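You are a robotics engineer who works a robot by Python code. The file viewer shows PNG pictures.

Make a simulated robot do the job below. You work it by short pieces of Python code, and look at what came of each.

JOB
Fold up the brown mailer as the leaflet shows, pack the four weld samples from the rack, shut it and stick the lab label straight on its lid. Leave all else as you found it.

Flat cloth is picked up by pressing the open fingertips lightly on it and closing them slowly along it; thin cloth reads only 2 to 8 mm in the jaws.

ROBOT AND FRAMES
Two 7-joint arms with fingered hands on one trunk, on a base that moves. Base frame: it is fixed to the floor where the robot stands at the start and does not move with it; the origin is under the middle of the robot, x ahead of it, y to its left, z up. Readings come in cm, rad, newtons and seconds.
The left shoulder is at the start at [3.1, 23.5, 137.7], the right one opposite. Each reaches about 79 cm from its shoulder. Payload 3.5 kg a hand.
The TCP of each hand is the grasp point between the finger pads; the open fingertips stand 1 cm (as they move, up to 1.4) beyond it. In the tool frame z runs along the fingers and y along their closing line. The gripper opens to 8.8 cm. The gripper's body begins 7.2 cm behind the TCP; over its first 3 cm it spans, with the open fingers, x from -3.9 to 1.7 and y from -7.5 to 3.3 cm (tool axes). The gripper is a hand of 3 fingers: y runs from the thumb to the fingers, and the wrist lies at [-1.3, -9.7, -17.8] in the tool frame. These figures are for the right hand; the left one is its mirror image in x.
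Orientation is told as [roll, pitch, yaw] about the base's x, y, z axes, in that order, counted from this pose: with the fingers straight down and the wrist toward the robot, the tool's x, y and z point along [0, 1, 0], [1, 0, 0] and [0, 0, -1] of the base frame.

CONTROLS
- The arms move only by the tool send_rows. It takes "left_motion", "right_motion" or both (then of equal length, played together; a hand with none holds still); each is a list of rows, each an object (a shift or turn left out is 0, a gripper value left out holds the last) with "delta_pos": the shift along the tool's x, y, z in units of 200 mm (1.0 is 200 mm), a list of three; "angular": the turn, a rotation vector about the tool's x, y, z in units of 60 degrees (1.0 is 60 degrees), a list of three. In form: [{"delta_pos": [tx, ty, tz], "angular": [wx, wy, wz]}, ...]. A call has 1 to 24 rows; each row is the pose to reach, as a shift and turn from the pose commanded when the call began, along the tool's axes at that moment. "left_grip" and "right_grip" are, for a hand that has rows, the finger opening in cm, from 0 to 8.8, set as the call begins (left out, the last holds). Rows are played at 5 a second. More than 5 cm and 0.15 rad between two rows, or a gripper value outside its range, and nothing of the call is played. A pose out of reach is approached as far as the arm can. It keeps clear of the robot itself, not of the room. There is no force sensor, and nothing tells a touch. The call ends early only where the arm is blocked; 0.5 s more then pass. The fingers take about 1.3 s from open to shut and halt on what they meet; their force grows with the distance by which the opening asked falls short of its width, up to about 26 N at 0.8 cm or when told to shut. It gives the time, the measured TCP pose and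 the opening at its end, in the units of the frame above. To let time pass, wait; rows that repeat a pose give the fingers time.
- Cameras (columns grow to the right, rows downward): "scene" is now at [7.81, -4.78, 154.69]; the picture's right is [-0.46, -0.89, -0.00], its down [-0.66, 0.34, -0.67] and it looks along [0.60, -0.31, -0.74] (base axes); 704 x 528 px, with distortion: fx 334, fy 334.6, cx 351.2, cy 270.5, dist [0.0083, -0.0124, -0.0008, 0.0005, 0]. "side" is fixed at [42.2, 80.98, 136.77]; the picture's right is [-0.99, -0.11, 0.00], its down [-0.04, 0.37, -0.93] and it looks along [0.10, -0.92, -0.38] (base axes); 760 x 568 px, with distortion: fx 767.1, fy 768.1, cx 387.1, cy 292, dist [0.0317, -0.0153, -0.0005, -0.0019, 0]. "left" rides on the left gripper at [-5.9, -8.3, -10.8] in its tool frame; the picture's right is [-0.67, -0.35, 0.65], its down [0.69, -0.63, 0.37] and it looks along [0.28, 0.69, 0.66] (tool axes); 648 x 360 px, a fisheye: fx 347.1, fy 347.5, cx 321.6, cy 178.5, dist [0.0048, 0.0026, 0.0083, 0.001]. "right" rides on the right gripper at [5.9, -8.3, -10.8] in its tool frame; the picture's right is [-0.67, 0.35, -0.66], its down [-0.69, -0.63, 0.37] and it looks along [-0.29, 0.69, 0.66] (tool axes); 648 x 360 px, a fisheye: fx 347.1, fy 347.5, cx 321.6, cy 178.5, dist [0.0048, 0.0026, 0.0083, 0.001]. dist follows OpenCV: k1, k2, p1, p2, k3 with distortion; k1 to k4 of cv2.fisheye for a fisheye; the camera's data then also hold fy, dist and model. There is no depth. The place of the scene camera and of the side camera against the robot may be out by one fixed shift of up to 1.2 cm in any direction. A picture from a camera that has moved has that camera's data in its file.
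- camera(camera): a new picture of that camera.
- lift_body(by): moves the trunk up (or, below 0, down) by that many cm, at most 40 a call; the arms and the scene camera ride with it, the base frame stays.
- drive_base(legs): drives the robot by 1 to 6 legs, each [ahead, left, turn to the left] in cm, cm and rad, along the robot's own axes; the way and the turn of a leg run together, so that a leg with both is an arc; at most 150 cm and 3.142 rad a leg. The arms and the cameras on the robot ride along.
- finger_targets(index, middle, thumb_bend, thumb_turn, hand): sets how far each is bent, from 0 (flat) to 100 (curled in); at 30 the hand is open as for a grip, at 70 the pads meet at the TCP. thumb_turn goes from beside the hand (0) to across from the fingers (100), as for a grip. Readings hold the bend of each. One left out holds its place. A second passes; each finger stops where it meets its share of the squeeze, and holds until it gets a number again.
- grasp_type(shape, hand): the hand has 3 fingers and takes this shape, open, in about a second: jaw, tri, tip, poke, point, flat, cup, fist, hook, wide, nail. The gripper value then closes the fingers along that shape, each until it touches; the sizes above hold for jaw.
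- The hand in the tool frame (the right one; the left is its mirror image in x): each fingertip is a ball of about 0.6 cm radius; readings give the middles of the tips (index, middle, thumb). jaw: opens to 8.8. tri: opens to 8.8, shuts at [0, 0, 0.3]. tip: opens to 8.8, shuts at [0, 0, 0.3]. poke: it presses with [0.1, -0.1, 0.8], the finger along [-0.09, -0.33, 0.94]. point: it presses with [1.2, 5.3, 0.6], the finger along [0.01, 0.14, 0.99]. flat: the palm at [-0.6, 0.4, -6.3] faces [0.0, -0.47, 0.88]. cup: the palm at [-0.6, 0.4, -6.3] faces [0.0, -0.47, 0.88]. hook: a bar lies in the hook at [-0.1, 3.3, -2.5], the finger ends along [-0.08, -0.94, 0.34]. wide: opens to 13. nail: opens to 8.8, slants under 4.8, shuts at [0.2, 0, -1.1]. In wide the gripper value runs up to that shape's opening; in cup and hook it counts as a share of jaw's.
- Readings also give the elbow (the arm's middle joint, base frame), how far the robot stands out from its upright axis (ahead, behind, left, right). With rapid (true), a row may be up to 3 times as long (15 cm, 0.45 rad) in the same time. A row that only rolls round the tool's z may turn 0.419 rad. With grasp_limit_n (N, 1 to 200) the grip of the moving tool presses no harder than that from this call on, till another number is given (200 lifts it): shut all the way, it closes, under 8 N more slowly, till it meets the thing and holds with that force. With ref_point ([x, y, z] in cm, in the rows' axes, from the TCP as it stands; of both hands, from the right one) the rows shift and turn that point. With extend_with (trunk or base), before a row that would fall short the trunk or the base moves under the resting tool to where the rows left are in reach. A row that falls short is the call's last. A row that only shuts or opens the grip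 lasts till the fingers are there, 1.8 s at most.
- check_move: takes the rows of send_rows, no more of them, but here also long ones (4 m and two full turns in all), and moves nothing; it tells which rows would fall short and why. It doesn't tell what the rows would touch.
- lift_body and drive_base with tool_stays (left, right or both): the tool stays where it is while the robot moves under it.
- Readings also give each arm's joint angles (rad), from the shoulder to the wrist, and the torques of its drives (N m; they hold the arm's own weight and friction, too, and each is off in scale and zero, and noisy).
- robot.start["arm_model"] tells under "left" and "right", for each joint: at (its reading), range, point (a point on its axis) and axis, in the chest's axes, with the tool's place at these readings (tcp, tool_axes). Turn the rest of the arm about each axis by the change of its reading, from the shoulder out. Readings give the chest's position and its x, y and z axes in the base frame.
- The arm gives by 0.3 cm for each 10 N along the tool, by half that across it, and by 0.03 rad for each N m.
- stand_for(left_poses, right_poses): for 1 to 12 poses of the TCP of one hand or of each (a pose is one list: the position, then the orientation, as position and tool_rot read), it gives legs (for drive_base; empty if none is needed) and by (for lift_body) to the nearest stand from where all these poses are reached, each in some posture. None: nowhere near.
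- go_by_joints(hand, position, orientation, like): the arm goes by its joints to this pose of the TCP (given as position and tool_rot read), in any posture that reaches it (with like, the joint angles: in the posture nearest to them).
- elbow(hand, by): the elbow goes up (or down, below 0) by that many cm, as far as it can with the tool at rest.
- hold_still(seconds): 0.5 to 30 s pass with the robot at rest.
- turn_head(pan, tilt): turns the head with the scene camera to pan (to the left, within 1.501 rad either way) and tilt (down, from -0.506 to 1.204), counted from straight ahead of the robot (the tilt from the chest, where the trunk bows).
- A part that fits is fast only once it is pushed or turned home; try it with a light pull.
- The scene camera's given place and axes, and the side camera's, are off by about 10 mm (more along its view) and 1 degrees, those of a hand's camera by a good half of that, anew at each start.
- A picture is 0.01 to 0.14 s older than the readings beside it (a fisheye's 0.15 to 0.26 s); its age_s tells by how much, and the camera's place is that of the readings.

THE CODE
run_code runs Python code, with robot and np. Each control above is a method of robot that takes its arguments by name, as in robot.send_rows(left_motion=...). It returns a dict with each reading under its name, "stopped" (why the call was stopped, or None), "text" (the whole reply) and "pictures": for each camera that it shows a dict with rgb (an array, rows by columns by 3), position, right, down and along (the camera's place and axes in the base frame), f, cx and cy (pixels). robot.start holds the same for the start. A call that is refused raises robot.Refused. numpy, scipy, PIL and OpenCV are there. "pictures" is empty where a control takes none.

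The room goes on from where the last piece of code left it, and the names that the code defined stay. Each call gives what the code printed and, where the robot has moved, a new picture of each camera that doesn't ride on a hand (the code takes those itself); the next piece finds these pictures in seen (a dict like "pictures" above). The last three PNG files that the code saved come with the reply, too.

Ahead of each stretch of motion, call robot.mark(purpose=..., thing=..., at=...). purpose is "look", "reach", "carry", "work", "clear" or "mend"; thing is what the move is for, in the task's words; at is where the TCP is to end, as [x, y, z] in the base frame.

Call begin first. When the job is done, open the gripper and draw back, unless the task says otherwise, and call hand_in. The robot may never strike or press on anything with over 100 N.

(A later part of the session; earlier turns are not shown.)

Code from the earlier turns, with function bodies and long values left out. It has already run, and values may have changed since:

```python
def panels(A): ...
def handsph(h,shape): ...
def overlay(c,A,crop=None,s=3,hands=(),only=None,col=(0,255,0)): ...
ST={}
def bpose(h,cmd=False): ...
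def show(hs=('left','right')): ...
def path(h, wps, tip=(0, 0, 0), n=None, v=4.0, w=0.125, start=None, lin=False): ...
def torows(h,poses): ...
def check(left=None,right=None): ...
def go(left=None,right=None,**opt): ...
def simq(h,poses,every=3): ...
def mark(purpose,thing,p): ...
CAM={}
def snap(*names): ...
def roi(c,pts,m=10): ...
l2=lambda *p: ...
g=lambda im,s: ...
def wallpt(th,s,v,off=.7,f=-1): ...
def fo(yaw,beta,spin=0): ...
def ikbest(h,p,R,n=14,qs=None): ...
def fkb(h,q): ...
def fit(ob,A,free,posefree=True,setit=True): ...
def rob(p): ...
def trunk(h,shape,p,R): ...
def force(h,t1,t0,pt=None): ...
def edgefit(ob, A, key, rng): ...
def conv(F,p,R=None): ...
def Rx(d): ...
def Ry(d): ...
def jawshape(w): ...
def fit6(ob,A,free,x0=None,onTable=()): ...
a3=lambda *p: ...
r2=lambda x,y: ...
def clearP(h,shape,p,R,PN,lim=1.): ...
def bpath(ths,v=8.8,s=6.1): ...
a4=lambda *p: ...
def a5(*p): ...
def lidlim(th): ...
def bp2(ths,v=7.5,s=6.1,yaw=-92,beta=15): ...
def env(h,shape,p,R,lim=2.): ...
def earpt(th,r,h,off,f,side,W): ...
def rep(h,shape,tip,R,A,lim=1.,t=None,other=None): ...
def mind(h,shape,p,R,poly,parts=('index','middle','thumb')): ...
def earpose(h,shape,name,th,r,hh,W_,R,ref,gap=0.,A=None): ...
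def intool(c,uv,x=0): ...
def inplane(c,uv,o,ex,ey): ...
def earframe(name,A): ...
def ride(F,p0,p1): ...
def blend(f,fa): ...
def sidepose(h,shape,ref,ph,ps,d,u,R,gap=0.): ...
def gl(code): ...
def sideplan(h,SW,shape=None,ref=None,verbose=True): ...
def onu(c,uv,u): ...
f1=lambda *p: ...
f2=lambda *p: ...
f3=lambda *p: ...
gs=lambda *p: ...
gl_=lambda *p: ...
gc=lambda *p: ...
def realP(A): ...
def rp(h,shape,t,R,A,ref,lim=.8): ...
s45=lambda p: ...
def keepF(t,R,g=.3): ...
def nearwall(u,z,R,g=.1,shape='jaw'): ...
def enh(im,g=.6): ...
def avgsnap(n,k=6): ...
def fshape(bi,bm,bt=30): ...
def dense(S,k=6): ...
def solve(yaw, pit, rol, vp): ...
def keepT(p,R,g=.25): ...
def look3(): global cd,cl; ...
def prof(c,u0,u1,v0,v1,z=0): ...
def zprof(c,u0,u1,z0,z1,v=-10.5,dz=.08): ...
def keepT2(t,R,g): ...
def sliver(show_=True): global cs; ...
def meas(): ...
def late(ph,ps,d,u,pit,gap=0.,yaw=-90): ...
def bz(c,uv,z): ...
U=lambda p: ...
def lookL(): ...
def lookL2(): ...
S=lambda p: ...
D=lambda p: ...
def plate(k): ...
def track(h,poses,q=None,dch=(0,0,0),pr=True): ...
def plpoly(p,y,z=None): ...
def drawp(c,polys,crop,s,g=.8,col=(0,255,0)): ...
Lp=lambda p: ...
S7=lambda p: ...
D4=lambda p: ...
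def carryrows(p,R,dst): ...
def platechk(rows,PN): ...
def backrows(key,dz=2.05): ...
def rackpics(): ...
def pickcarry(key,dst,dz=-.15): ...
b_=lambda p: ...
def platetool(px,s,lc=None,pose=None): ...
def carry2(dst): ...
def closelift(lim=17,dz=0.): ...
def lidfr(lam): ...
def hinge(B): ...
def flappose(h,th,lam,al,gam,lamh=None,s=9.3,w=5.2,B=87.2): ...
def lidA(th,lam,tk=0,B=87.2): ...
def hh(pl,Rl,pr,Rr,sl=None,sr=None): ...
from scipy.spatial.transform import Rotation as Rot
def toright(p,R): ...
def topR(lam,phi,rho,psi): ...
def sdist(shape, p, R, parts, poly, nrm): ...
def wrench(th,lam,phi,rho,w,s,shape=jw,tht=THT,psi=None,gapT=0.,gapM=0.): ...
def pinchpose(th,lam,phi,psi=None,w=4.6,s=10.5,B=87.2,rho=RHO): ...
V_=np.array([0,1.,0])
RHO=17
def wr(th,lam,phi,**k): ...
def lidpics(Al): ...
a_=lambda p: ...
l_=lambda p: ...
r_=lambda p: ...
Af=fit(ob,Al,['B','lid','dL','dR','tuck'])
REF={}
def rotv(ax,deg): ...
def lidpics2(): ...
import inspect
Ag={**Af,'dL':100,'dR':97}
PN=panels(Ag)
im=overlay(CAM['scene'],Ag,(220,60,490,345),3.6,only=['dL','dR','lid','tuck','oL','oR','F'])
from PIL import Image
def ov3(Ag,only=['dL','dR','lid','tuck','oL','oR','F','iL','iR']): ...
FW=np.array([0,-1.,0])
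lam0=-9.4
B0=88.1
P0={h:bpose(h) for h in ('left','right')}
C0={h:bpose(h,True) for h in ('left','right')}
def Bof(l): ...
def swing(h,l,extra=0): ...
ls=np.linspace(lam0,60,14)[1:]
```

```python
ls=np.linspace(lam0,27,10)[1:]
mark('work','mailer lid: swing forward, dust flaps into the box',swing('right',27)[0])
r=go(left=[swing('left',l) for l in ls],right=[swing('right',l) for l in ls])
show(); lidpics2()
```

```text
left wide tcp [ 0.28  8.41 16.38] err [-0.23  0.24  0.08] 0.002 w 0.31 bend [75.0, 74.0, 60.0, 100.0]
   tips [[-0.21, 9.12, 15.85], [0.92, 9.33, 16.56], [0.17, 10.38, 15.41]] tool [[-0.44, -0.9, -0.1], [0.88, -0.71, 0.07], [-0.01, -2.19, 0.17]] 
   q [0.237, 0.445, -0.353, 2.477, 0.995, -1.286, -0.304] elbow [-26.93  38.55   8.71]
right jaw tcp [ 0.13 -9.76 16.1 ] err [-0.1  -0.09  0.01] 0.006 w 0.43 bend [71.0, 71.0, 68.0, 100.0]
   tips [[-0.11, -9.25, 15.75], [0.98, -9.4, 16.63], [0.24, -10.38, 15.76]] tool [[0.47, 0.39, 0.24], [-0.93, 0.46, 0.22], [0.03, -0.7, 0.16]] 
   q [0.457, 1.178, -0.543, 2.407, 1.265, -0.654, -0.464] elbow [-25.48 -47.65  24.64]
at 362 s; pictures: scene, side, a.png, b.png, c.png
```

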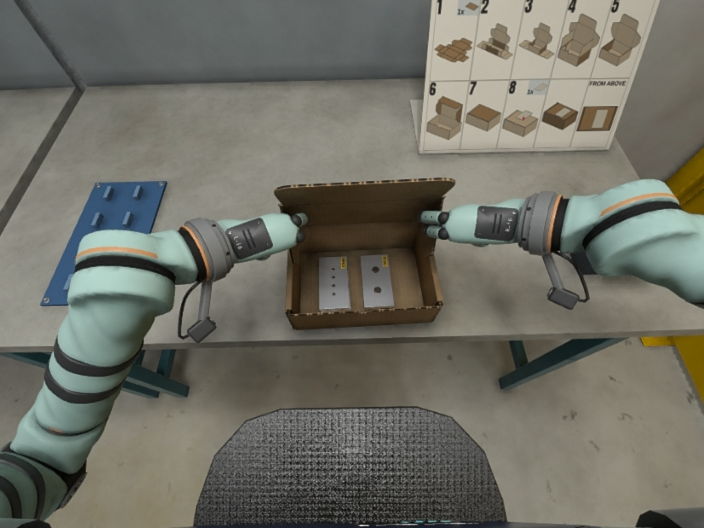

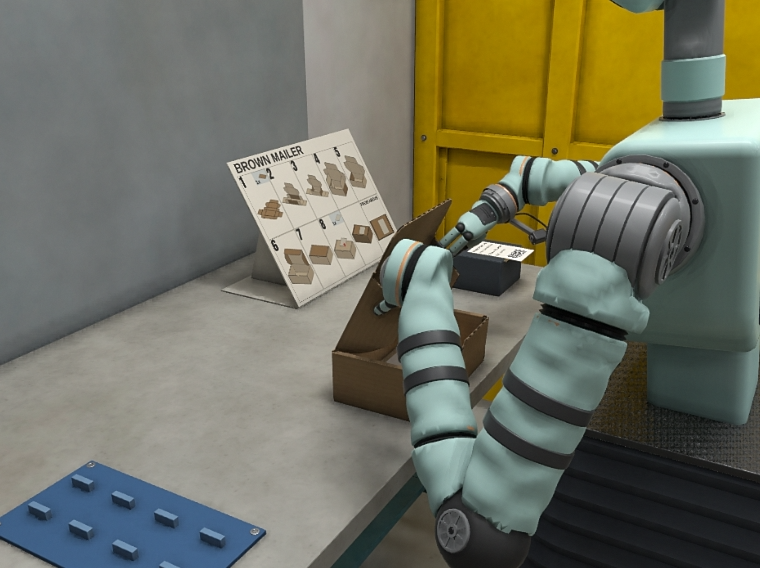

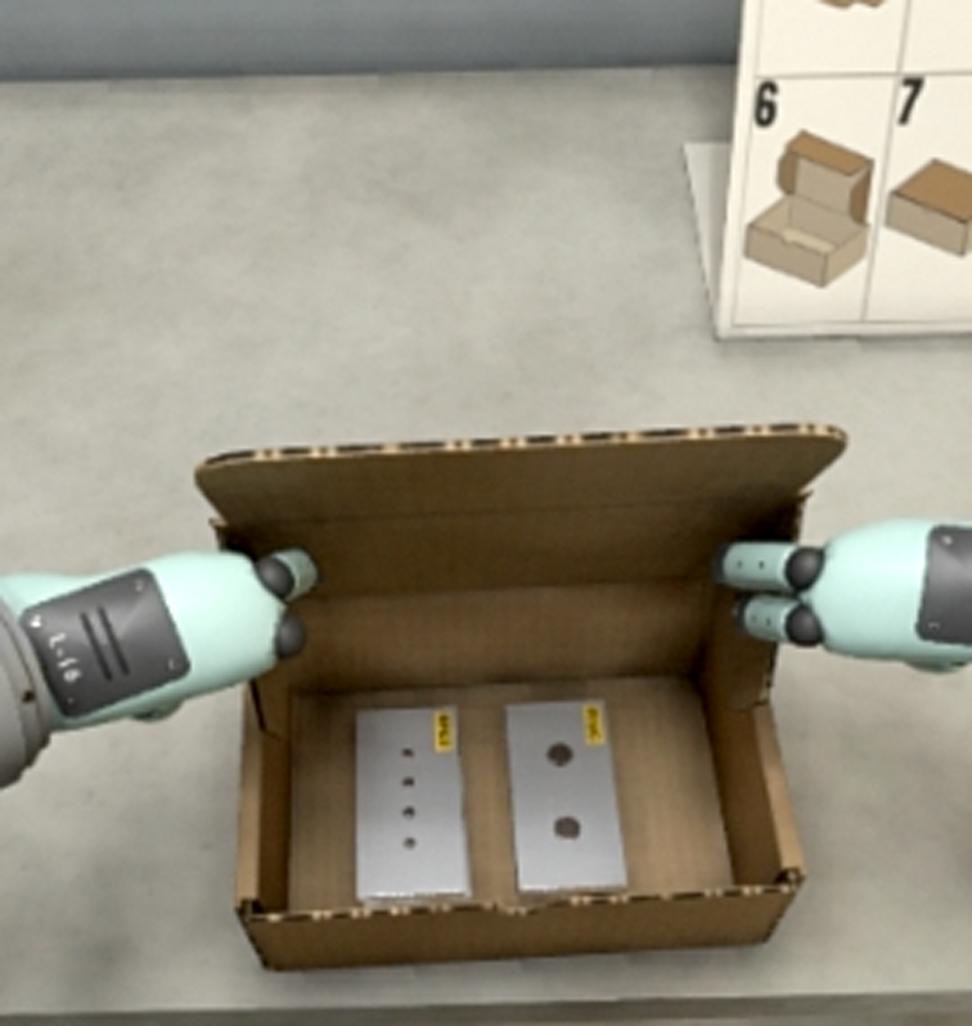

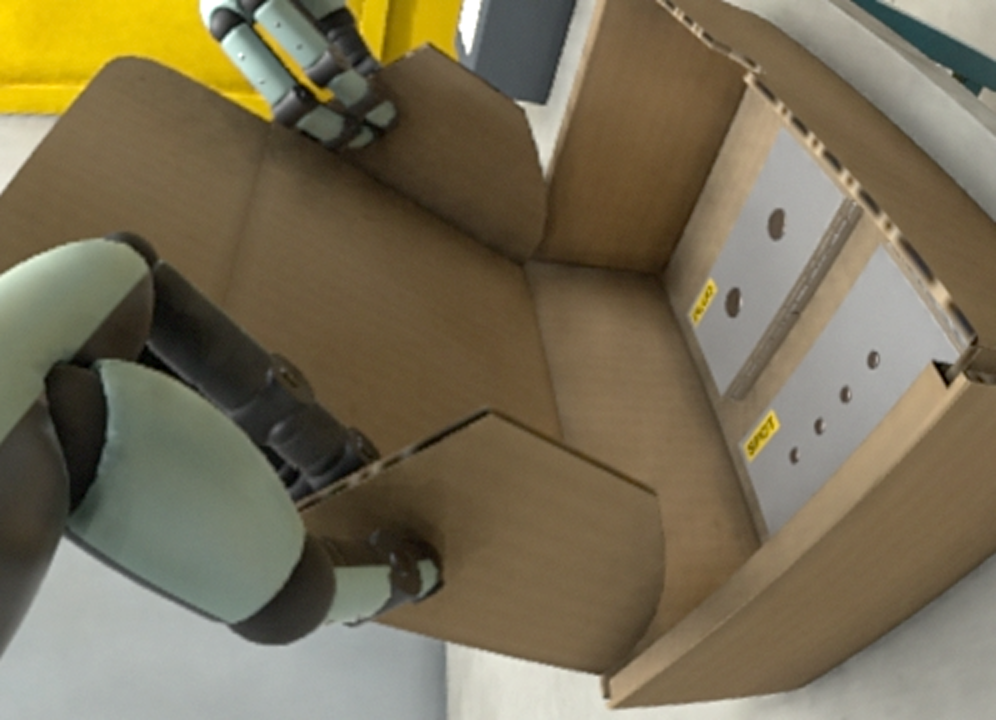

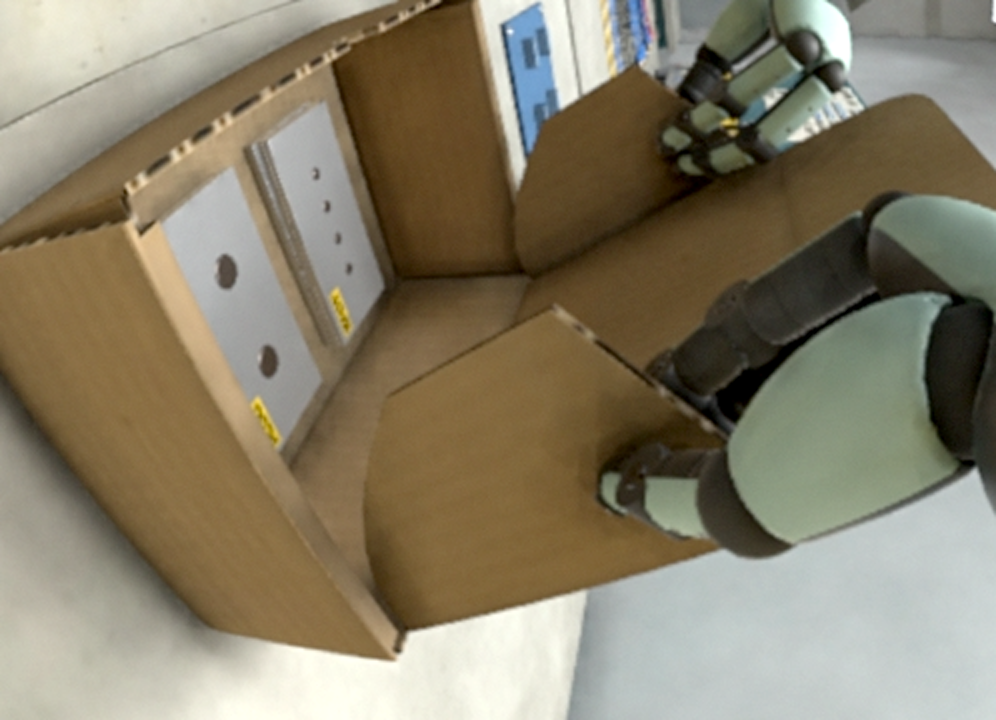

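```python
ls=np.linspace(27,54,8)[1:]
mark('work','mailer lid: swing forward, dust flaps into the box',swing('right',54)[0])
r=go(left=[swing('left',l) for l in ls],right=[swing('right',l) for l in ls])
show(); lidpics2(); print(r['stopped'])
```

```text
left wide tcp [-2.99  8.32 12.04] err [-0.4   0.15  0.  ] 0.004 w 0.31 bend [75.0, 74.0, 60.0, 100.0]
   tips [[-3.18, 9.04, 11.35], [-2.53, 9.13, 12.49], [-2.67, 10.19, 11.25]] tool [[-0.44, -0.9, -0.1], [0.83, -0.61, 0.07], [0.04, -2.05, 0.13]] 
   q [-0.124, 0.51, -0.539, 2.402, 0.586, -0.436, -1.077] elbow [-38.52  40.47   9.16]
right jaw tcp [-2.98 -9.69 11.82] err [-0.23 -0.02  0.11] 0.002 w 0.46 bend [71.0, 71.0, 68.0, 100.0]
   tips [[-3.1, -9.22, 11.49], [-2.47, -9.33, 12.68], [-2.74, -10.31, 11.57]] tool [[0.41, 0.39, 0.14], [-0.93, 0.46, 0.22], [0.03, -0.7, 0.16]] 
   q [0.03, 1.004, -0.553, 2.414, 0.639, -0.257, -0.911] elbow [-35.11 -45.71  18.24]
None
at 364 s; pictures: scene, side, a.png, b.png, c.png
```

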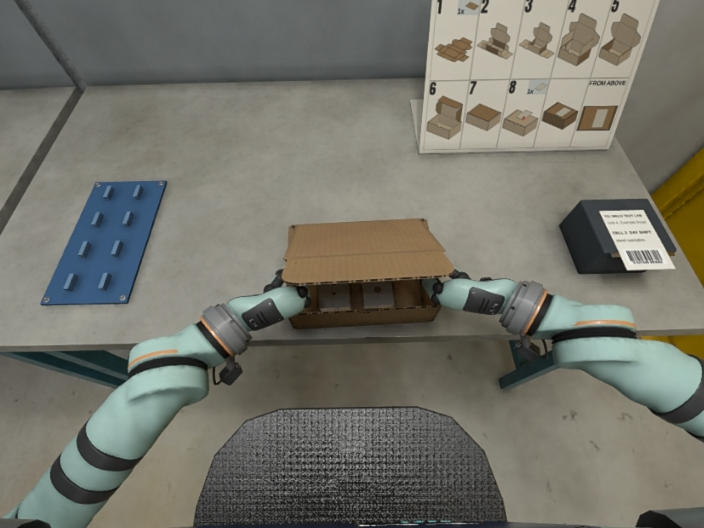

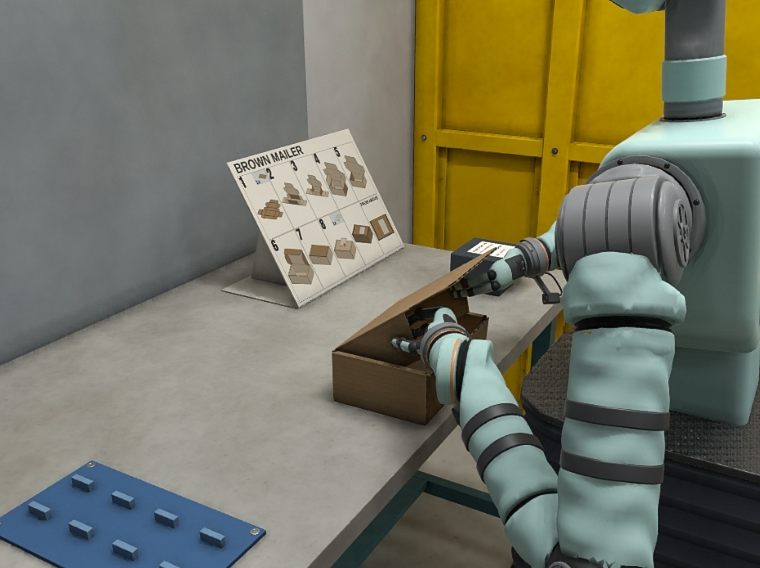

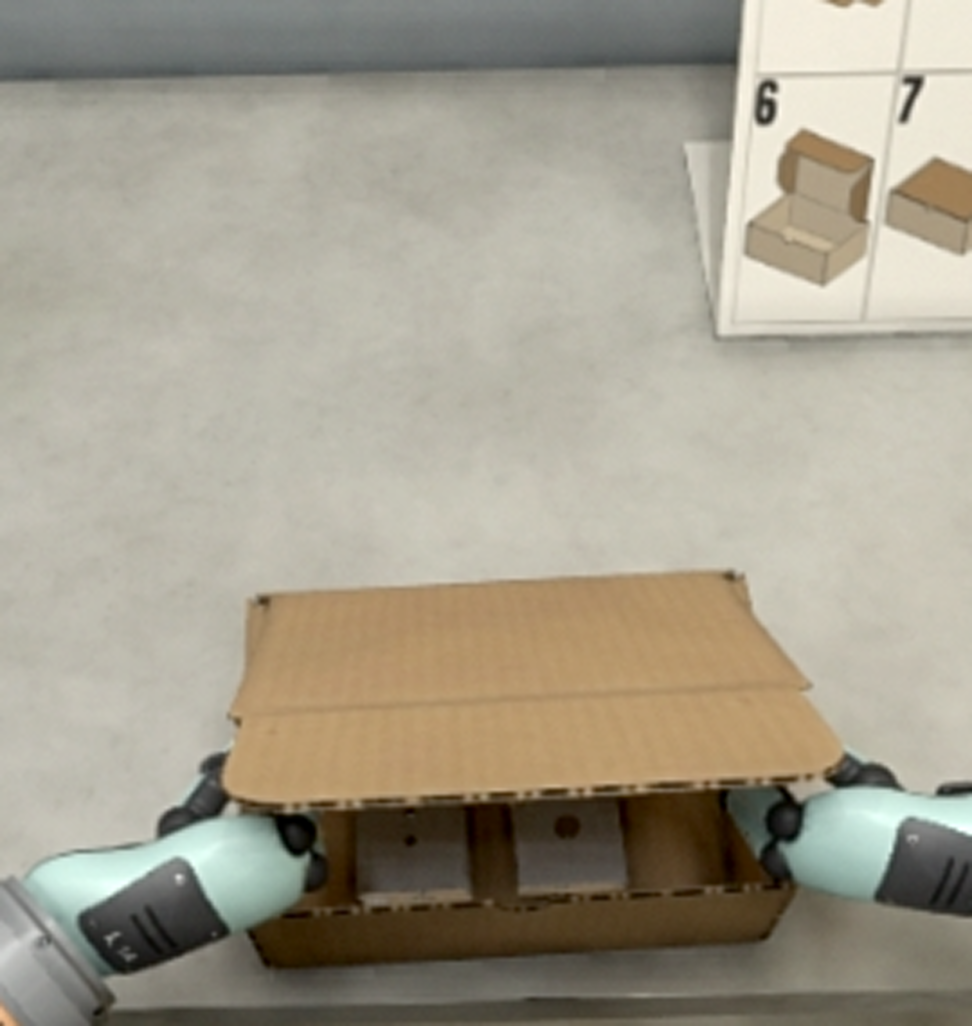

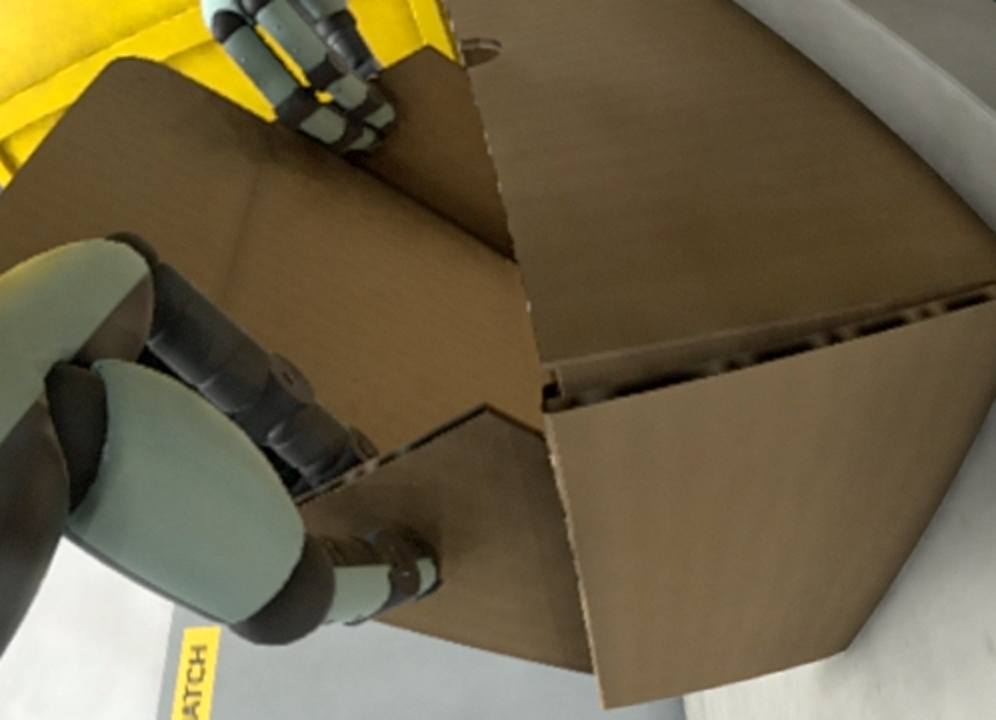

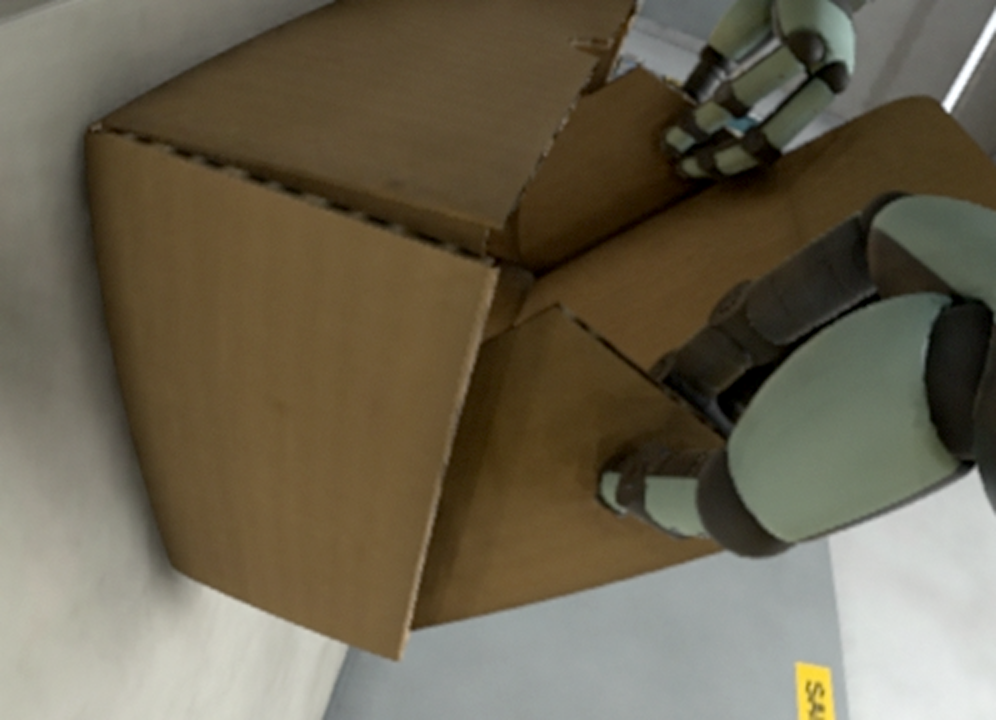

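```python
print(RHO, [np.round(x,2) for x in robot.start['arm_model']['right']['range']])
for h in ('left','right'): print(h, bpose(h)[1].round(2))
HB=hinge(89.7)
def tk(l,t,d,v=0): return HB+14.45*lidfr(l)[0]+d*lidfr(l+t)[0]+v*V_
def tuckR(ph,yaw=0,roll=0):
    L,n=lidfr(ph); R=np.column_stack([np.cross(-n,-L),-n,-L]); return R@Rot.from_euler('y',yaw,degrees=True).as_matrix()@Rot.from_euler('z',roll,degrees=True).as_matrix()
print(V_, tuckR(55).round(2), tuckR(55,20).round(2))
print(ST['trunk travel left (down, up)'], ST['stands out'])
for k,S in handsph('right','jaw').items(): print(k,S.round(1).tolist()[:3], len(S))
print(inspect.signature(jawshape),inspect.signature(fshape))
```

```text
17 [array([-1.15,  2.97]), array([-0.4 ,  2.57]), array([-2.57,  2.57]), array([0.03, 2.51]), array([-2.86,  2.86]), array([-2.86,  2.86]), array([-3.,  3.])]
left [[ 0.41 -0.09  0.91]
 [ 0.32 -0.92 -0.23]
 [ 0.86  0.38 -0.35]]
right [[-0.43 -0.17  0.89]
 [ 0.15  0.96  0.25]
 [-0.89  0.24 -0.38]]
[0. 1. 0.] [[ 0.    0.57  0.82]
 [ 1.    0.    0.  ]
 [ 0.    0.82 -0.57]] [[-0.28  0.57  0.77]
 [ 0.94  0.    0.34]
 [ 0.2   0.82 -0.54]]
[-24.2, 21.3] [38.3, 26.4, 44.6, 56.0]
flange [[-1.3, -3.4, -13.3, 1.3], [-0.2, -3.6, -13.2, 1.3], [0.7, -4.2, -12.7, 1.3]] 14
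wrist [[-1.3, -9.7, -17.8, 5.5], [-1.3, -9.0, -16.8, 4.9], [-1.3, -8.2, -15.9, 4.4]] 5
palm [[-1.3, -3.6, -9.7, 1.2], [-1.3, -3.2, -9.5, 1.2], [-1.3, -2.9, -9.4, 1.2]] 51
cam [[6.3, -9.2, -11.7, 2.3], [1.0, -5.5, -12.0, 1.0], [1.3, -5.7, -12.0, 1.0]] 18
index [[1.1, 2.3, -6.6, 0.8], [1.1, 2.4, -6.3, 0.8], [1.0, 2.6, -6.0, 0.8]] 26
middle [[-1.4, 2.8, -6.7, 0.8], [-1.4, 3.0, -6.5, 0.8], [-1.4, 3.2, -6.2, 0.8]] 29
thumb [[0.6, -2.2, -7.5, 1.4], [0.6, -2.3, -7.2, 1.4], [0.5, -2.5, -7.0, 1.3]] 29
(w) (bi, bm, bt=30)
at 364 s; pictures: none, as the robot has not moved
```

```python
sh=jawshape(.2)
print(type(sh))
HS=handsph('right',sh)
for k in ('index','middle','thumb'): print(k,HS[k][::2].round(1).tolist())
def qnow(h): return np.array(ST[h+'_joint angles'])
for dch in (0,-6,-12,-18):
  for ph,yaw in ((55,0),(55,25),(45,20),(35,20)):
    R=tuckR(ph,yaw)
    ps=[(tk(l,t,5.8,-5),R) for l,t in ((45,0),(45,55),(50,105),(66,105))]
    print('dch',dch,'ph',ph,'yaw',yaw)
    q=qnow('right')
    full=path('right',[(ps[0][0]+[-5,0,3],R,2.)])+ps
    out=track('right',full[:-4],dch=(dch,0,0),pr=False)
    if dch==0 and ph==55 and yaw==0: print(type(out), out if not isinstance(out,list) else out[-1])
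    break
  break
```

```text
<class 'str'>
index [[1.1, 2.3, -6.6, 0.8], [1.0, 2.3, -6.0, 0.8], [1.0, 2.3, -5.4, 0.8], [1.0, 2.3, -4.8, 0.8], [0.9, 2.3, -4.1, 0.7], [0.8, 2.3, -3.5, 0.7], [0.8, 2.3, -2.9, 0.7], [0.8, 2.2, -2.6, 0.7], [0.7, 2.0, -2.0, 0.7], [0.7, 1.8, -1.4, 0.7], [0.6, 1.5, -0.8, 0.6], [0.6, 1.3, -0.5, 0.6], [0.5, 0.9, 0.0, 0.6]]
middle [[-1.4, 2.8, -6.7, 0.8], [-1.4, 2.9, -6.1, 0.8], [-1.3, 3.0, -5.5, 0.8], [-1.3, 3.1, -4.9, 0.8], [-1.2, 3.2, -4.3, 0.7], [-1.2, 3.3, -3.7, 0.7], [-1.1, 3.4, -3.1, 0.7], [-1.1, 3.5, -2.5, 0.7], [-1.1, 3.4, -2.3, 0.7], [-1.0, 3.0, -1.7, 0.7], [-1.0, 2.6, -1.2, 0.7], [-1.0, 2.3, -0.7, 0.7], [-1.0, 2.1, -0.4, 0.6], [-0.9, 1.5, -0.1, 0.6], [-0.9, 1.0, 0.2, 0.6]]
thumb [[0.6, -2.2, -7.5, 1.4], [0.5, -2.3, -6.9, 1.3], [0.5, -2.4, -6.3, 1.2], [0.4, -2.5, -5.7, 1.1], [0.4, -2.6, -5.1, 1.0], [0.3, -2.7, -4.5, 0.9], [0.3, -2.7, -4.2, 0.9], [0.3, -2.6, -3.6, 0.9], [0.2, -2.4, -3.0, 0.8], [0.2, -2.3, -2.3, 0.8], [0.1, -2.1, -1.7, 0.7], [0.1, -2.1, -1.4, 0.7], [0.1, -1.7, -0.9, 0.7], [0.0, -1.3, -0.4, 0.6], [0.0, -1.0, 0.1, 0.6]]
dch 0 ph 55 yaw 0
<class 'list'> (array([-1.13, -0.35, -1.04,  2.49,  2.22, -0.17, -2.98]), np.float64(5.205277409559314))
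at 364 s; pictures: none, as the robot has not moved
```

```python
o=ikbest('right',tk(45,0,5.8,-5)+[12,0,0],tuckR(55,20)); print(o)
for dch in (-6,-12,-18):
  for yaw in (0,20,35):
    print('== dch',dch,'yaw',yaw)
    ps=[(tk(45,0,5.8,-5),tuckR(55,yaw)),(tk(45,28,5.8,-5),tuckR(62,yaw)),(tk(45,55,5.8,-5),tuckR(70,yaw)),(tk(48,80,5.8,-5),tuckR(65,yaw)),(tk(52,105,5,-5),tuckR(55,yaw)),(tk(66,105,4.5,-5),tuckR(50,yaw))]
    q=np.array([0.,.6,-.3,2.2,1.2,-.3,0.])
    track('right',ps,q=q,dch=(dch,0,0))
```

```text
[(np.float64(0.10939263835304969), array([-0.05, -0.28, -0.28,  2.4 ,  0.36, -0.83, -0.  ]), array([-37.26, -11.64,   7.08])), (np.float64(0.10581071021382549), array([ 0.01, -0.12, -0.33,  2.41,  0.2 , -0.82,  0.27]), array([-36.07, -16.29,   5.93])), (np.float64(0.10326986617342238), array([ 0.04, -0.02, -0.37,  2.41,  0.1 , -0.82,  0.45]), array([-35.04, -19.35,   5.61])), (np.float64(0.10242323322632485), array([ 0.06,  0.02, -0.38,  2.41,  0.07, -0.83,  0.51]), array([-34.66, -20.36,   5.58])), (np.float64(0.0806307139130058), array([ 0.43,  0.66, -0.76,  2.43, -0.24, -1.19,  1.6 ]), array([-23.75, -36.95,  12.73])), (np.float64(0.054968969041436555), array([ 0.09,  0.09, -0.41,  2.41,  2.71,  0.85, -2.95]), array([-33.78, -22.44,   5.65])), (np.float64(0.020000000000000018), array([-0.08, -0.38, -0.25,  2.4 ,  0.45, -0.85, -0.15]), array([-37.74,  -8.98,   8.11])), (np.float64(0.020000000000000018), array([-0.08, -0.38, -0.25,  2.4 ,  0.45, -0.85, -0.15]), array([-37.74,  -8.98,   8.11]))]
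== dch -6 yaw 0
[-6.8 -5.  22.1] [-0.43 -0.38 -0.72  2.49 -0.47 -0.61  0.1 ] e 0.01 margin 0.02 elb [-52.  -7.  11.]
[-8.2 -5.  19.7] [-0.58 -0.32 -0.69  2.42 -0.65 -0.21  0.15] e 0.00 margin 0.08 elb [-56.  -8.  12.]
[-8.4 -5.  17. ] [-0.66 -0.37 -0.58  2.26 -0.76  0.24  0.09] e 0.00 margin 0.03 elb [-57.  -7.  14.]
[-7.8 -5.  13.8] [-0.64 -0.37 -0.55  2.21 -0.75  0.18  0.12] e 0.00 margin 0.03 elb [-57.  -7.  13.]
[-5.8 -5.  12. ] [-0.51 -0.33 -0.54  2.23 -0.67 -0.19  0.25] e 0.00 margin 0.07 elb [-54.  -9.  11.]
[-6.4 -5.   9.2] [-0.52 -0.32 -0.53  2.21 -0.64 -0.25  0.27] e 0.00 margin 0.08 elb [-55.  -9.  11.]
== dch -6 yaw 20
[-6.8 -5.  22.1] [-0.38 -0.38 -0.42  2.49  0.53 -0.68 -0.39] e 1.60 margin 0.02 elb [-51.  -8.  10.]
[-8.2 -5.  19.7] [-0.44 -0.18 -0.45  2.48  0.6  -0.42 -0.51] e 0.01 margin 0.03 elb [-54. -13.   9.]
[-8.4 -5.  17. ] [-0.37  0.09 -0.5   2.33  0.62  0.04 -0.65] e 0.00 margin 0.18 elb [-54. -21.   8.]
[-7.8 -5.  13.8] [-0.38  0.06 -0.47  2.27  0.65 -0.   -0.63] e 0.00 margin 0.24 elb [-54. -21.   8.]
[-5.8 -5.  12. ] [-0.39 -0.17 -0.36  2.28  0.69 -0.36 -0.56] e 0.00 margin 0.23 elb [-53. -14.   9.]
[-6.4 -5.   9.2] [-0.42 -0.2  -0.35  2.25  0.69 -0.41 -0.53] e 0.00 margin 0.21 elb [-54. -13.   9.]
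== dch -6 yaw 35
[-6.8 -5.  22.1] [-0.25 -0.38 -0.16  2.49  1.06 -1.01 -0.36] e 0.66 margin 0.02 elb [-48.  -9.   9.]
[-8.2 -5.  19.7] [-0.37 -0.23 -0.22  2.44  1.28 -0.75 -0.7 ] e 0.00 margin 0.07 elb [-52. -13.   9.]
[-8.4 -5.  17. ] [-0.37 -0.07 -0.25  2.29  1.82 -0.54 -1.34] e 0.00 margin 0.23 elb [-53. -17.   8.]
[-7.8 -5.  13.8] [-0.37 -0.06 -0.25  2.23  1.78 -0.52 -1.28] e 0.01 margin 0.29 elb [-53. -18.   8.]
[-5.8 -5.  12. ] [-0.29 -0.04 -0.24  2.23  1.27 -0.5  -0.71] e 0.01 margin 0.29 elb [-51. -19.   7.]
[-6.4 -5.   9.2] [-0.32 -0.06 -0.24  2.19  1.23 -0.53 -0.66] e 0.00 margin 0.32 elb [-52. -18.   7.]
== dch -12 yaw 0
[-6.8 -5.  22.1] [-0.12 -0.38 -0.51  2.35 -0.41 -0.74  0.22] e 0.01 margin 0.02 elb [-51.  -8.   9.]
[-8.2 -5.  19.7] [-0.27 -0.33 -0.53  2.29 -0.62 -0.37  0.29] e 0.00 margin 0.07 elb [-55.  -9.   9.]
[-8.4 -5.  17. ] [-0.37 -0.38 -0.45  2.15 -0.37  0.08 -0.17] e 0.02 margin 0.02 elb [-57.  -8.  10.]
[-7.8 -5.  13.8] [-0.36 -0.38 -0.42  2.1   0.05  0.04 -0.56] e 0.02 margin 0.02 elb [-57.  -8.  10.]
[-5.8 -5.  12. ] [-0.26 -0.38 -0.4   2.1  -0.53 -0.28  0.18] e 0.01 margin 0.02 elb [-54.  -8.   9.]
[-6.4 -5.   9.2] [-0.27 -0.38 -0.39  2.08 -0.5  -0.33  0.2 ] e 0.00 margin 0.02 elb [-55.  -8.   9.]
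== dch -12 yaw 20
[-6.8 -5.  22.1] [-0.02 -0.19 -0.31  2.41  0.26 -0.82  0.16] e 0.00 margin 0.11 elb [-49. -14.   6.]
[-8.2 -5.  19.7] [-0.14 -0.07 -0.37  2.34  0.2  -0.44  0.05] e 0.00 margin 0.17 elb [-52. -17.   6.]
[-8.4 -5.  17. ] [-0.17  0.02 -0.4   2.2   0.12 -0.05 -0.06] e 0.00 margin 0.31 elb [-54. -20.   6.]
[-7.8 -5.  13.8] [-0.17  0.01 -0.38  2.15  0.14 -0.08 -0.03] e 0.00 margin 0.37 elb [-54. -20.   6.]
[-5.8 -5.  12. ] [-0.12 -0.06 -0.33  2.14  0.22 -0.36  0.05] e 0.00 margin 0.34 elb [-52. -18.   6.]
[-6.4 -5.   9.2] [-0.14 -0.07 -0.32  2.11  0.23 -0.4   0.07] e 0.00 margin 0.34 elb [-53. -18.   6.]
== dch -12 yaw 35
[-6.8 -5.  22.1] [ 0.06  0.05 -0.22  2.36  0.65 -0.73  0.21] e 0.00 margin 0.16 elb [-47. -22.   6.]
[-8.2 -5.  19.7] [-0.04  0.17 -0.31  2.3   0.65 -0.36 -0.  ] e 0.00 margin 0.22 elb [-50. -25.   6.]
[-8.4 -5.  17. ] [-0.02  0.34 -0.43  2.16  0.61  0.07 -0.18] e 0.00 margin 0.36 elb [-49. -30.   7.]
[-7.8 -5.  13.8] [-0.03  0.33 -0.43  2.1   0.63  0.04 -0.16] e 0.00 margin 0.42 elb [-50. -30.   7.]
[-5.8 -5.  12. ] [-0.02  0.21 -0.33  2.08  0.72 -0.25 -0.07] e 0.01 margin 0.43 elb [-49. -26.   6.]
[-6.4 -5.   9.2] [-0.05  0.19 -0.33  2.05  0.72 -0.29 -0.05] e 0.00 margin 0.46 elb [-50. -26.   6.]
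== dch -18 yaw 0
[-6.8 -5.  22.1] [ 0.13 -0.38 -0.33  2.18 -0.36 -0.76  0.26] e 0.00 margin 0.02 elb [-51.  -9.   8.]
[-8.2 -5.  19.7] [-0.02 -0.35 -0.37  2.14 -0.56 -0.42  0.31] e 0.00 margin 0.05 elb [-54. -10.   8.]
[-8.4 -5.  17. ] [-0.07 -0.29 -0.35  2.01 -1.66 -0.16  1.34] e 0.02 margin 0.11 elb [-56. -11.   7.]
[-7.8 -5.  13.8] [-0.09 -0.35 -0.3   1.96 -1.42 -0.11  1.05] e 0.01 margin 0.05 elb [-56. -10.   8.]
[-5.8 -5.  12. ] [ 0.07 -0.17 -0.37  1.95 -0.78 -0.52  0.79] e 0.00 margin 0.23 elb [-52. -15.   6.]
[-6.4 -5.   9.2] [ 0.06 -0.16 -0.38  1.93 -0.71 -0.58  0.78] e 0.00 margin 0.24 elb [-53. -15.   6.]
== dch -18 yaw 20
[-6.8 -5.  22.1] [ 0.19 -0.17 -0.2   2.22  0.29 -0.8   0.2 ] e 0.00 margin 0.23 elb [-49. -15.   6.]
[-8.2 -5.  19.7] [ 0.07 -0.08 -0.27  2.17  0.23 -0.46  0.09] e 0.01 margin 0.32 elb [-52. -18.   6.]
[-8.4 -5.  17. ] [ 0.03  0.   -0.31  2.04  0.15 -0.07 -0.02] e 0.00 margin 0.40 elb [-54. -20.   6.]
[-7.8 -5.  13.8] [ 0.02 -0.01 -0.3   1.99  0.17 -0.11 -0.  ] e 0.00 margin 0.39 elb [-54. -20.   6.]
[-5.8 -5.  12. ] [ 0.08 -0.07 -0.24  1.97  0.24 -0.37  0.08] e 0.00 margin 0.34 elb [-52. -18.   6.]
[-6.4 -5.   9.2] [ 0.06 -0.08 -0.24  1.95  0.25 -0.42  0.1 ] e 0.00 margin 0.33 elb [-52. -18.   6.]
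== dch -18 yaw 35
[-6.8 -5.  22.1] [ 0.24  0.07 -0.16  2.16  0.68 -0.69  0.22] e 0.00 margin 0.35 elb [-47. -22.   6.]
[-8.2 -5.  19.7] [ 0.15  0.17 -0.26  2.11  0.69 -0.35  0.01] e 0.00 margin 0.40 elb [-50. -25.   6.]
[-8.4 -5.  17. ] [ 0.16  0.34 -0.4   1.98  0.66  0.08 -0.16] e 0.00 margin 0.53 elb [-49. -30.   7.]
[-7.8 -5.  13.8] [ 0.15  0.33 -0.41  1.92  0.68  0.05 -0.14] e 0.00 margin 0.59 elb [-50. -29.   7.]
[-5.8 -5.  12. ] [ 0.17  0.21 -0.3   1.9   0.76 -0.23 -0.06] e 0.02 margin 0.62 elb [-49. -26.   6.]
[-6.4 -5.   9.2] [ 0.14  0.19 -0.29  1.87  0.77 -0.28 -0.04] e 0.00 margin 0.59 elb [-50. -26.   6.]
at 364 s; pictures: none, as the robot has not moved
```

```python
import io,contextlib
def chk(left=None,right=None):
    with contextlib.redirect_stdout(io.StringIO()): r=check(left=left,right=right)
    return r['text'].split('\n')[0][:330]
for sh_ in ((8,0),(12,0),(16,0),(20,0),(14,-6)):
  for yaw in (0,20,35):
    ps=[(tk(45,0,9.5,-5),tuckR(55,yaw)),(tk(45,0,5.8,-5),tuckR(55,yaw)),(tk(45,28,5.8,-5),tuckR(62,yaw)),(tk(45,55,5.8,-5),tuckR(70,yaw)),(tk(48,80,5.8,-5),tuckR(65,yaw)),(tk(52,105,5,-5),tuckR(55,yaw)),(tk(66,105,4.5,-5),tuckR(50,yaw))]
    ps=[(p+[sh_[0],sh_[1],0],R) for p,R in ps]
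    print(sh_,yaw,chk(right=ps))
```

```text
(8, 0) 0 right hand would fall short: row 1, 2, 3, 4, 5, 6, 7 (row 1: the arm would meet the robot's body; short by 8.3 cm and 0.89 rad; another posture of the arm reaches the last pose; with extend_with the robot looks for a place from which the rows are in reach)
(8, 0) 20 right hand would fall short: row 1, 2, 3, 4, 5, 6, 7 (row 1: the arm would meet the robot's body; short by 7.4 cm and 0.803 rad; another posture of the arm reaches the last pose; with extend_with the robot looks for a place from which the rows are in reach)
(8, 0) 35 right hand would fall short: row 1, 2 (row 1: joint 4 at its end (1 is at the shoulder); short by 5.4 cm and 0.593 rad; another posture of the arm reaches the last pose; with extend_with the robot looks for a place from which the rows are in reach)
(12, 0) 0 right hand would fall short: row 1, 2, 3, 4, 5, 6, 7 (row 1: the arm would meet the robot's body; short by 4.8 cm and 0.471 rad; another posture of the arm reaches the last pose; with extend_with the robot looks for a place from which the rows are in reach)
(12, 0) 20 right hand would fall short: row 1, 2, 3, 4 (row 1: the arm would meet the robot's body; short by 3.8 cm and 0.384 rad; another posture of the arm reaches the last pose; with extend_with the robot looks for a place from which the rows are in reach)
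(12, 0) 35 every row is in reach
(16, 0) 0 every row is in reach
(16, 0) 20 every row is in reach
(16, 0) 35 every row is in reach
(20, 0) 0 every row is in reach
(20, 0) 20 every row is in reach
(20, 0) 35 every row is in reach
(14, -6) 0 right hand would fall short: row 1, 2, 3, 4 (row 1: the arm would meet the robot's body; short by 5.0 cm and 0.489 rad; another posture of the arm reaches the last pose; with extend_with the robot looks for a place from which the rows are in reach)
(14, -6) 20 right hand would fall short: row 1, 2 (row 1: the arm would meet the robot's body; short by 2.1 cm and 0.227 rad; another posture of the arm reaches the last pose; with extend_with the robot looks for a place from which the rows are in reach)
(14, -6) 35 every row is in reach
at 364 s; pictures: scene, side
```

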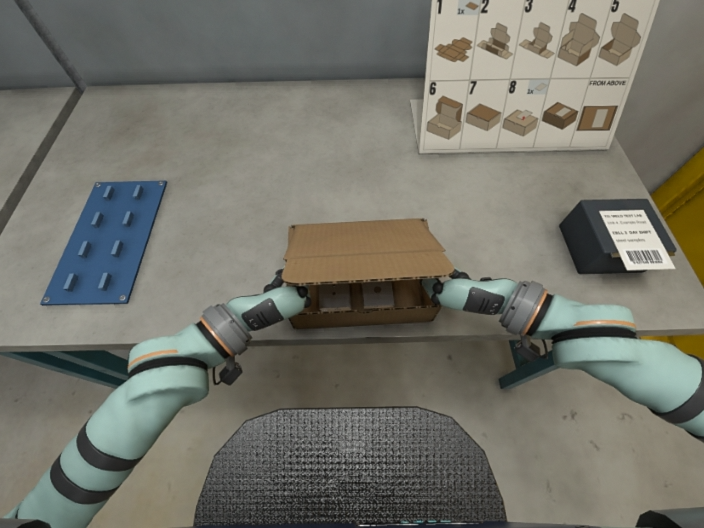

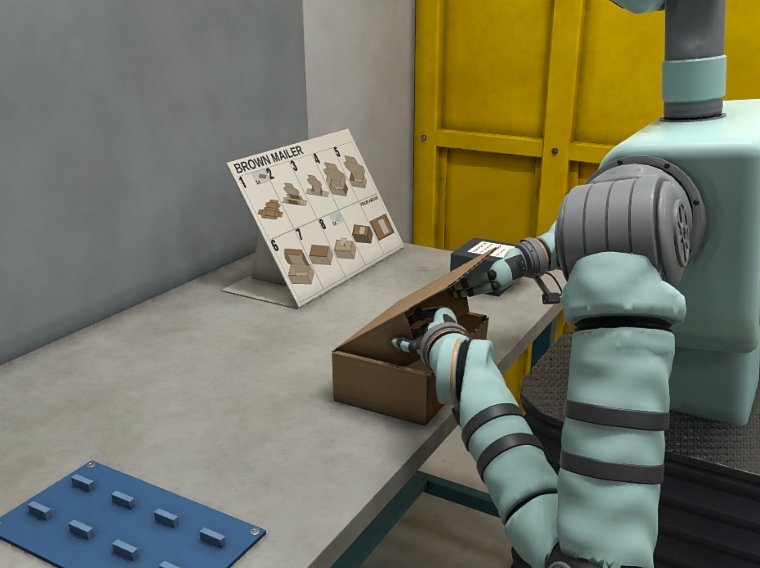

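```python
tgt={}
for h,sg,w,dv in (('left',1,4.0,1.1),('right',-1,3.0,.4)):
    p,R=bpose(h); pc,Rc=bpose(h,True); d=np.array([-.6,sg*dv,0]); tgt[h]=(pc+d,Rc)
    for l in (54,45):
        PN=realP(lidA(89,l,0,89.7))
        for du in (0,-1.5,-3,-6,-10):
            print(h,l,du,clearP(h,jawshape(w),p+d+[du,0,0],R,PN,.9))
```

```text
left 54 0 ['middle-lid 0.7', 'middle-tuck 0.7', 'thumb-dL 0.8']
left 54 -1.5 ['thumb-dL 0.7']
left 54 -3 []
left 54 -6 []
left 54 -10 []
left 45 0 ['thumb-dL 0.7']
left 45 -1.5 ['thumb-dL 0.7']
left 45 -3 []
left 45 -6 []
left 45 -10 []
right 54 0 []
right 54 -1.5 []
right 54 -3 []
right 54 -6 []
right 54 -10 []
right 45 0 []
right 45 -1.5 []
right 45 -3 []
right 45 -6 []
right 45 -10 []
at 364 s; pictures: none, as the robot has not moved
```

```python
mark('clear','dust flaps: let go',tgt['right'][0])
rows={}
for h in ('left','right'):
    pc,Rc=bpose(h,True); rows[h]=[(pc+(tgt[h][0]-pc)*f,Rc) for f in (.1,.4,.75,1.)]
r=go(left=rows['left'],right=rows['right'],left_grip=4.0,right_grip=3.0)
show(); lidpics2(); print(r['stopped'])
```

```text
left wide tcp [-3.44  9.35 12.06] err [-0.25  0.08  0.02] 0.002 w 3.75 bend [55.0, 53.0, 55.0, 100.0]
   tips [[-3.5, 7.06, 12.49], [-2.87, 7.34, 13.78], [-3.0, 12.4, 10.73]] tool [[-0.39, 2.28, 0.32], [1.06, 2.46, 0.38], [0.02, -3.35, 0.16]] 
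   q [-0.147, 0.555, -0.527, 2.419, 0.597, -0.401, -1.077] elbow [-39.07  41.6    9.77]
right jaw tcp [ -3.56 -10.08  11.68] err [-0.2  -0.01 -0.03] 0.002 w 2.94 bend [58.0, 58.0, 56.0, 100.0]
   tips [[-3.77, -8.04, 11.5], [-3.21, -8.28, 12.9], [-2.96, -12.25, 11.1]] tool [[0.54, 1.94, 0.4], [-0.98, 1.94, 0.3], [-0.05, -2.32, 0.21]] 
   q [0.005, 1.019, -0.548, 2.424, 0.63, -0.237, -0.918] elbow [-35.67 -45.82  18.64]
None
at 365 s; pictures: scene, side, a.png, b.png, c.png
```

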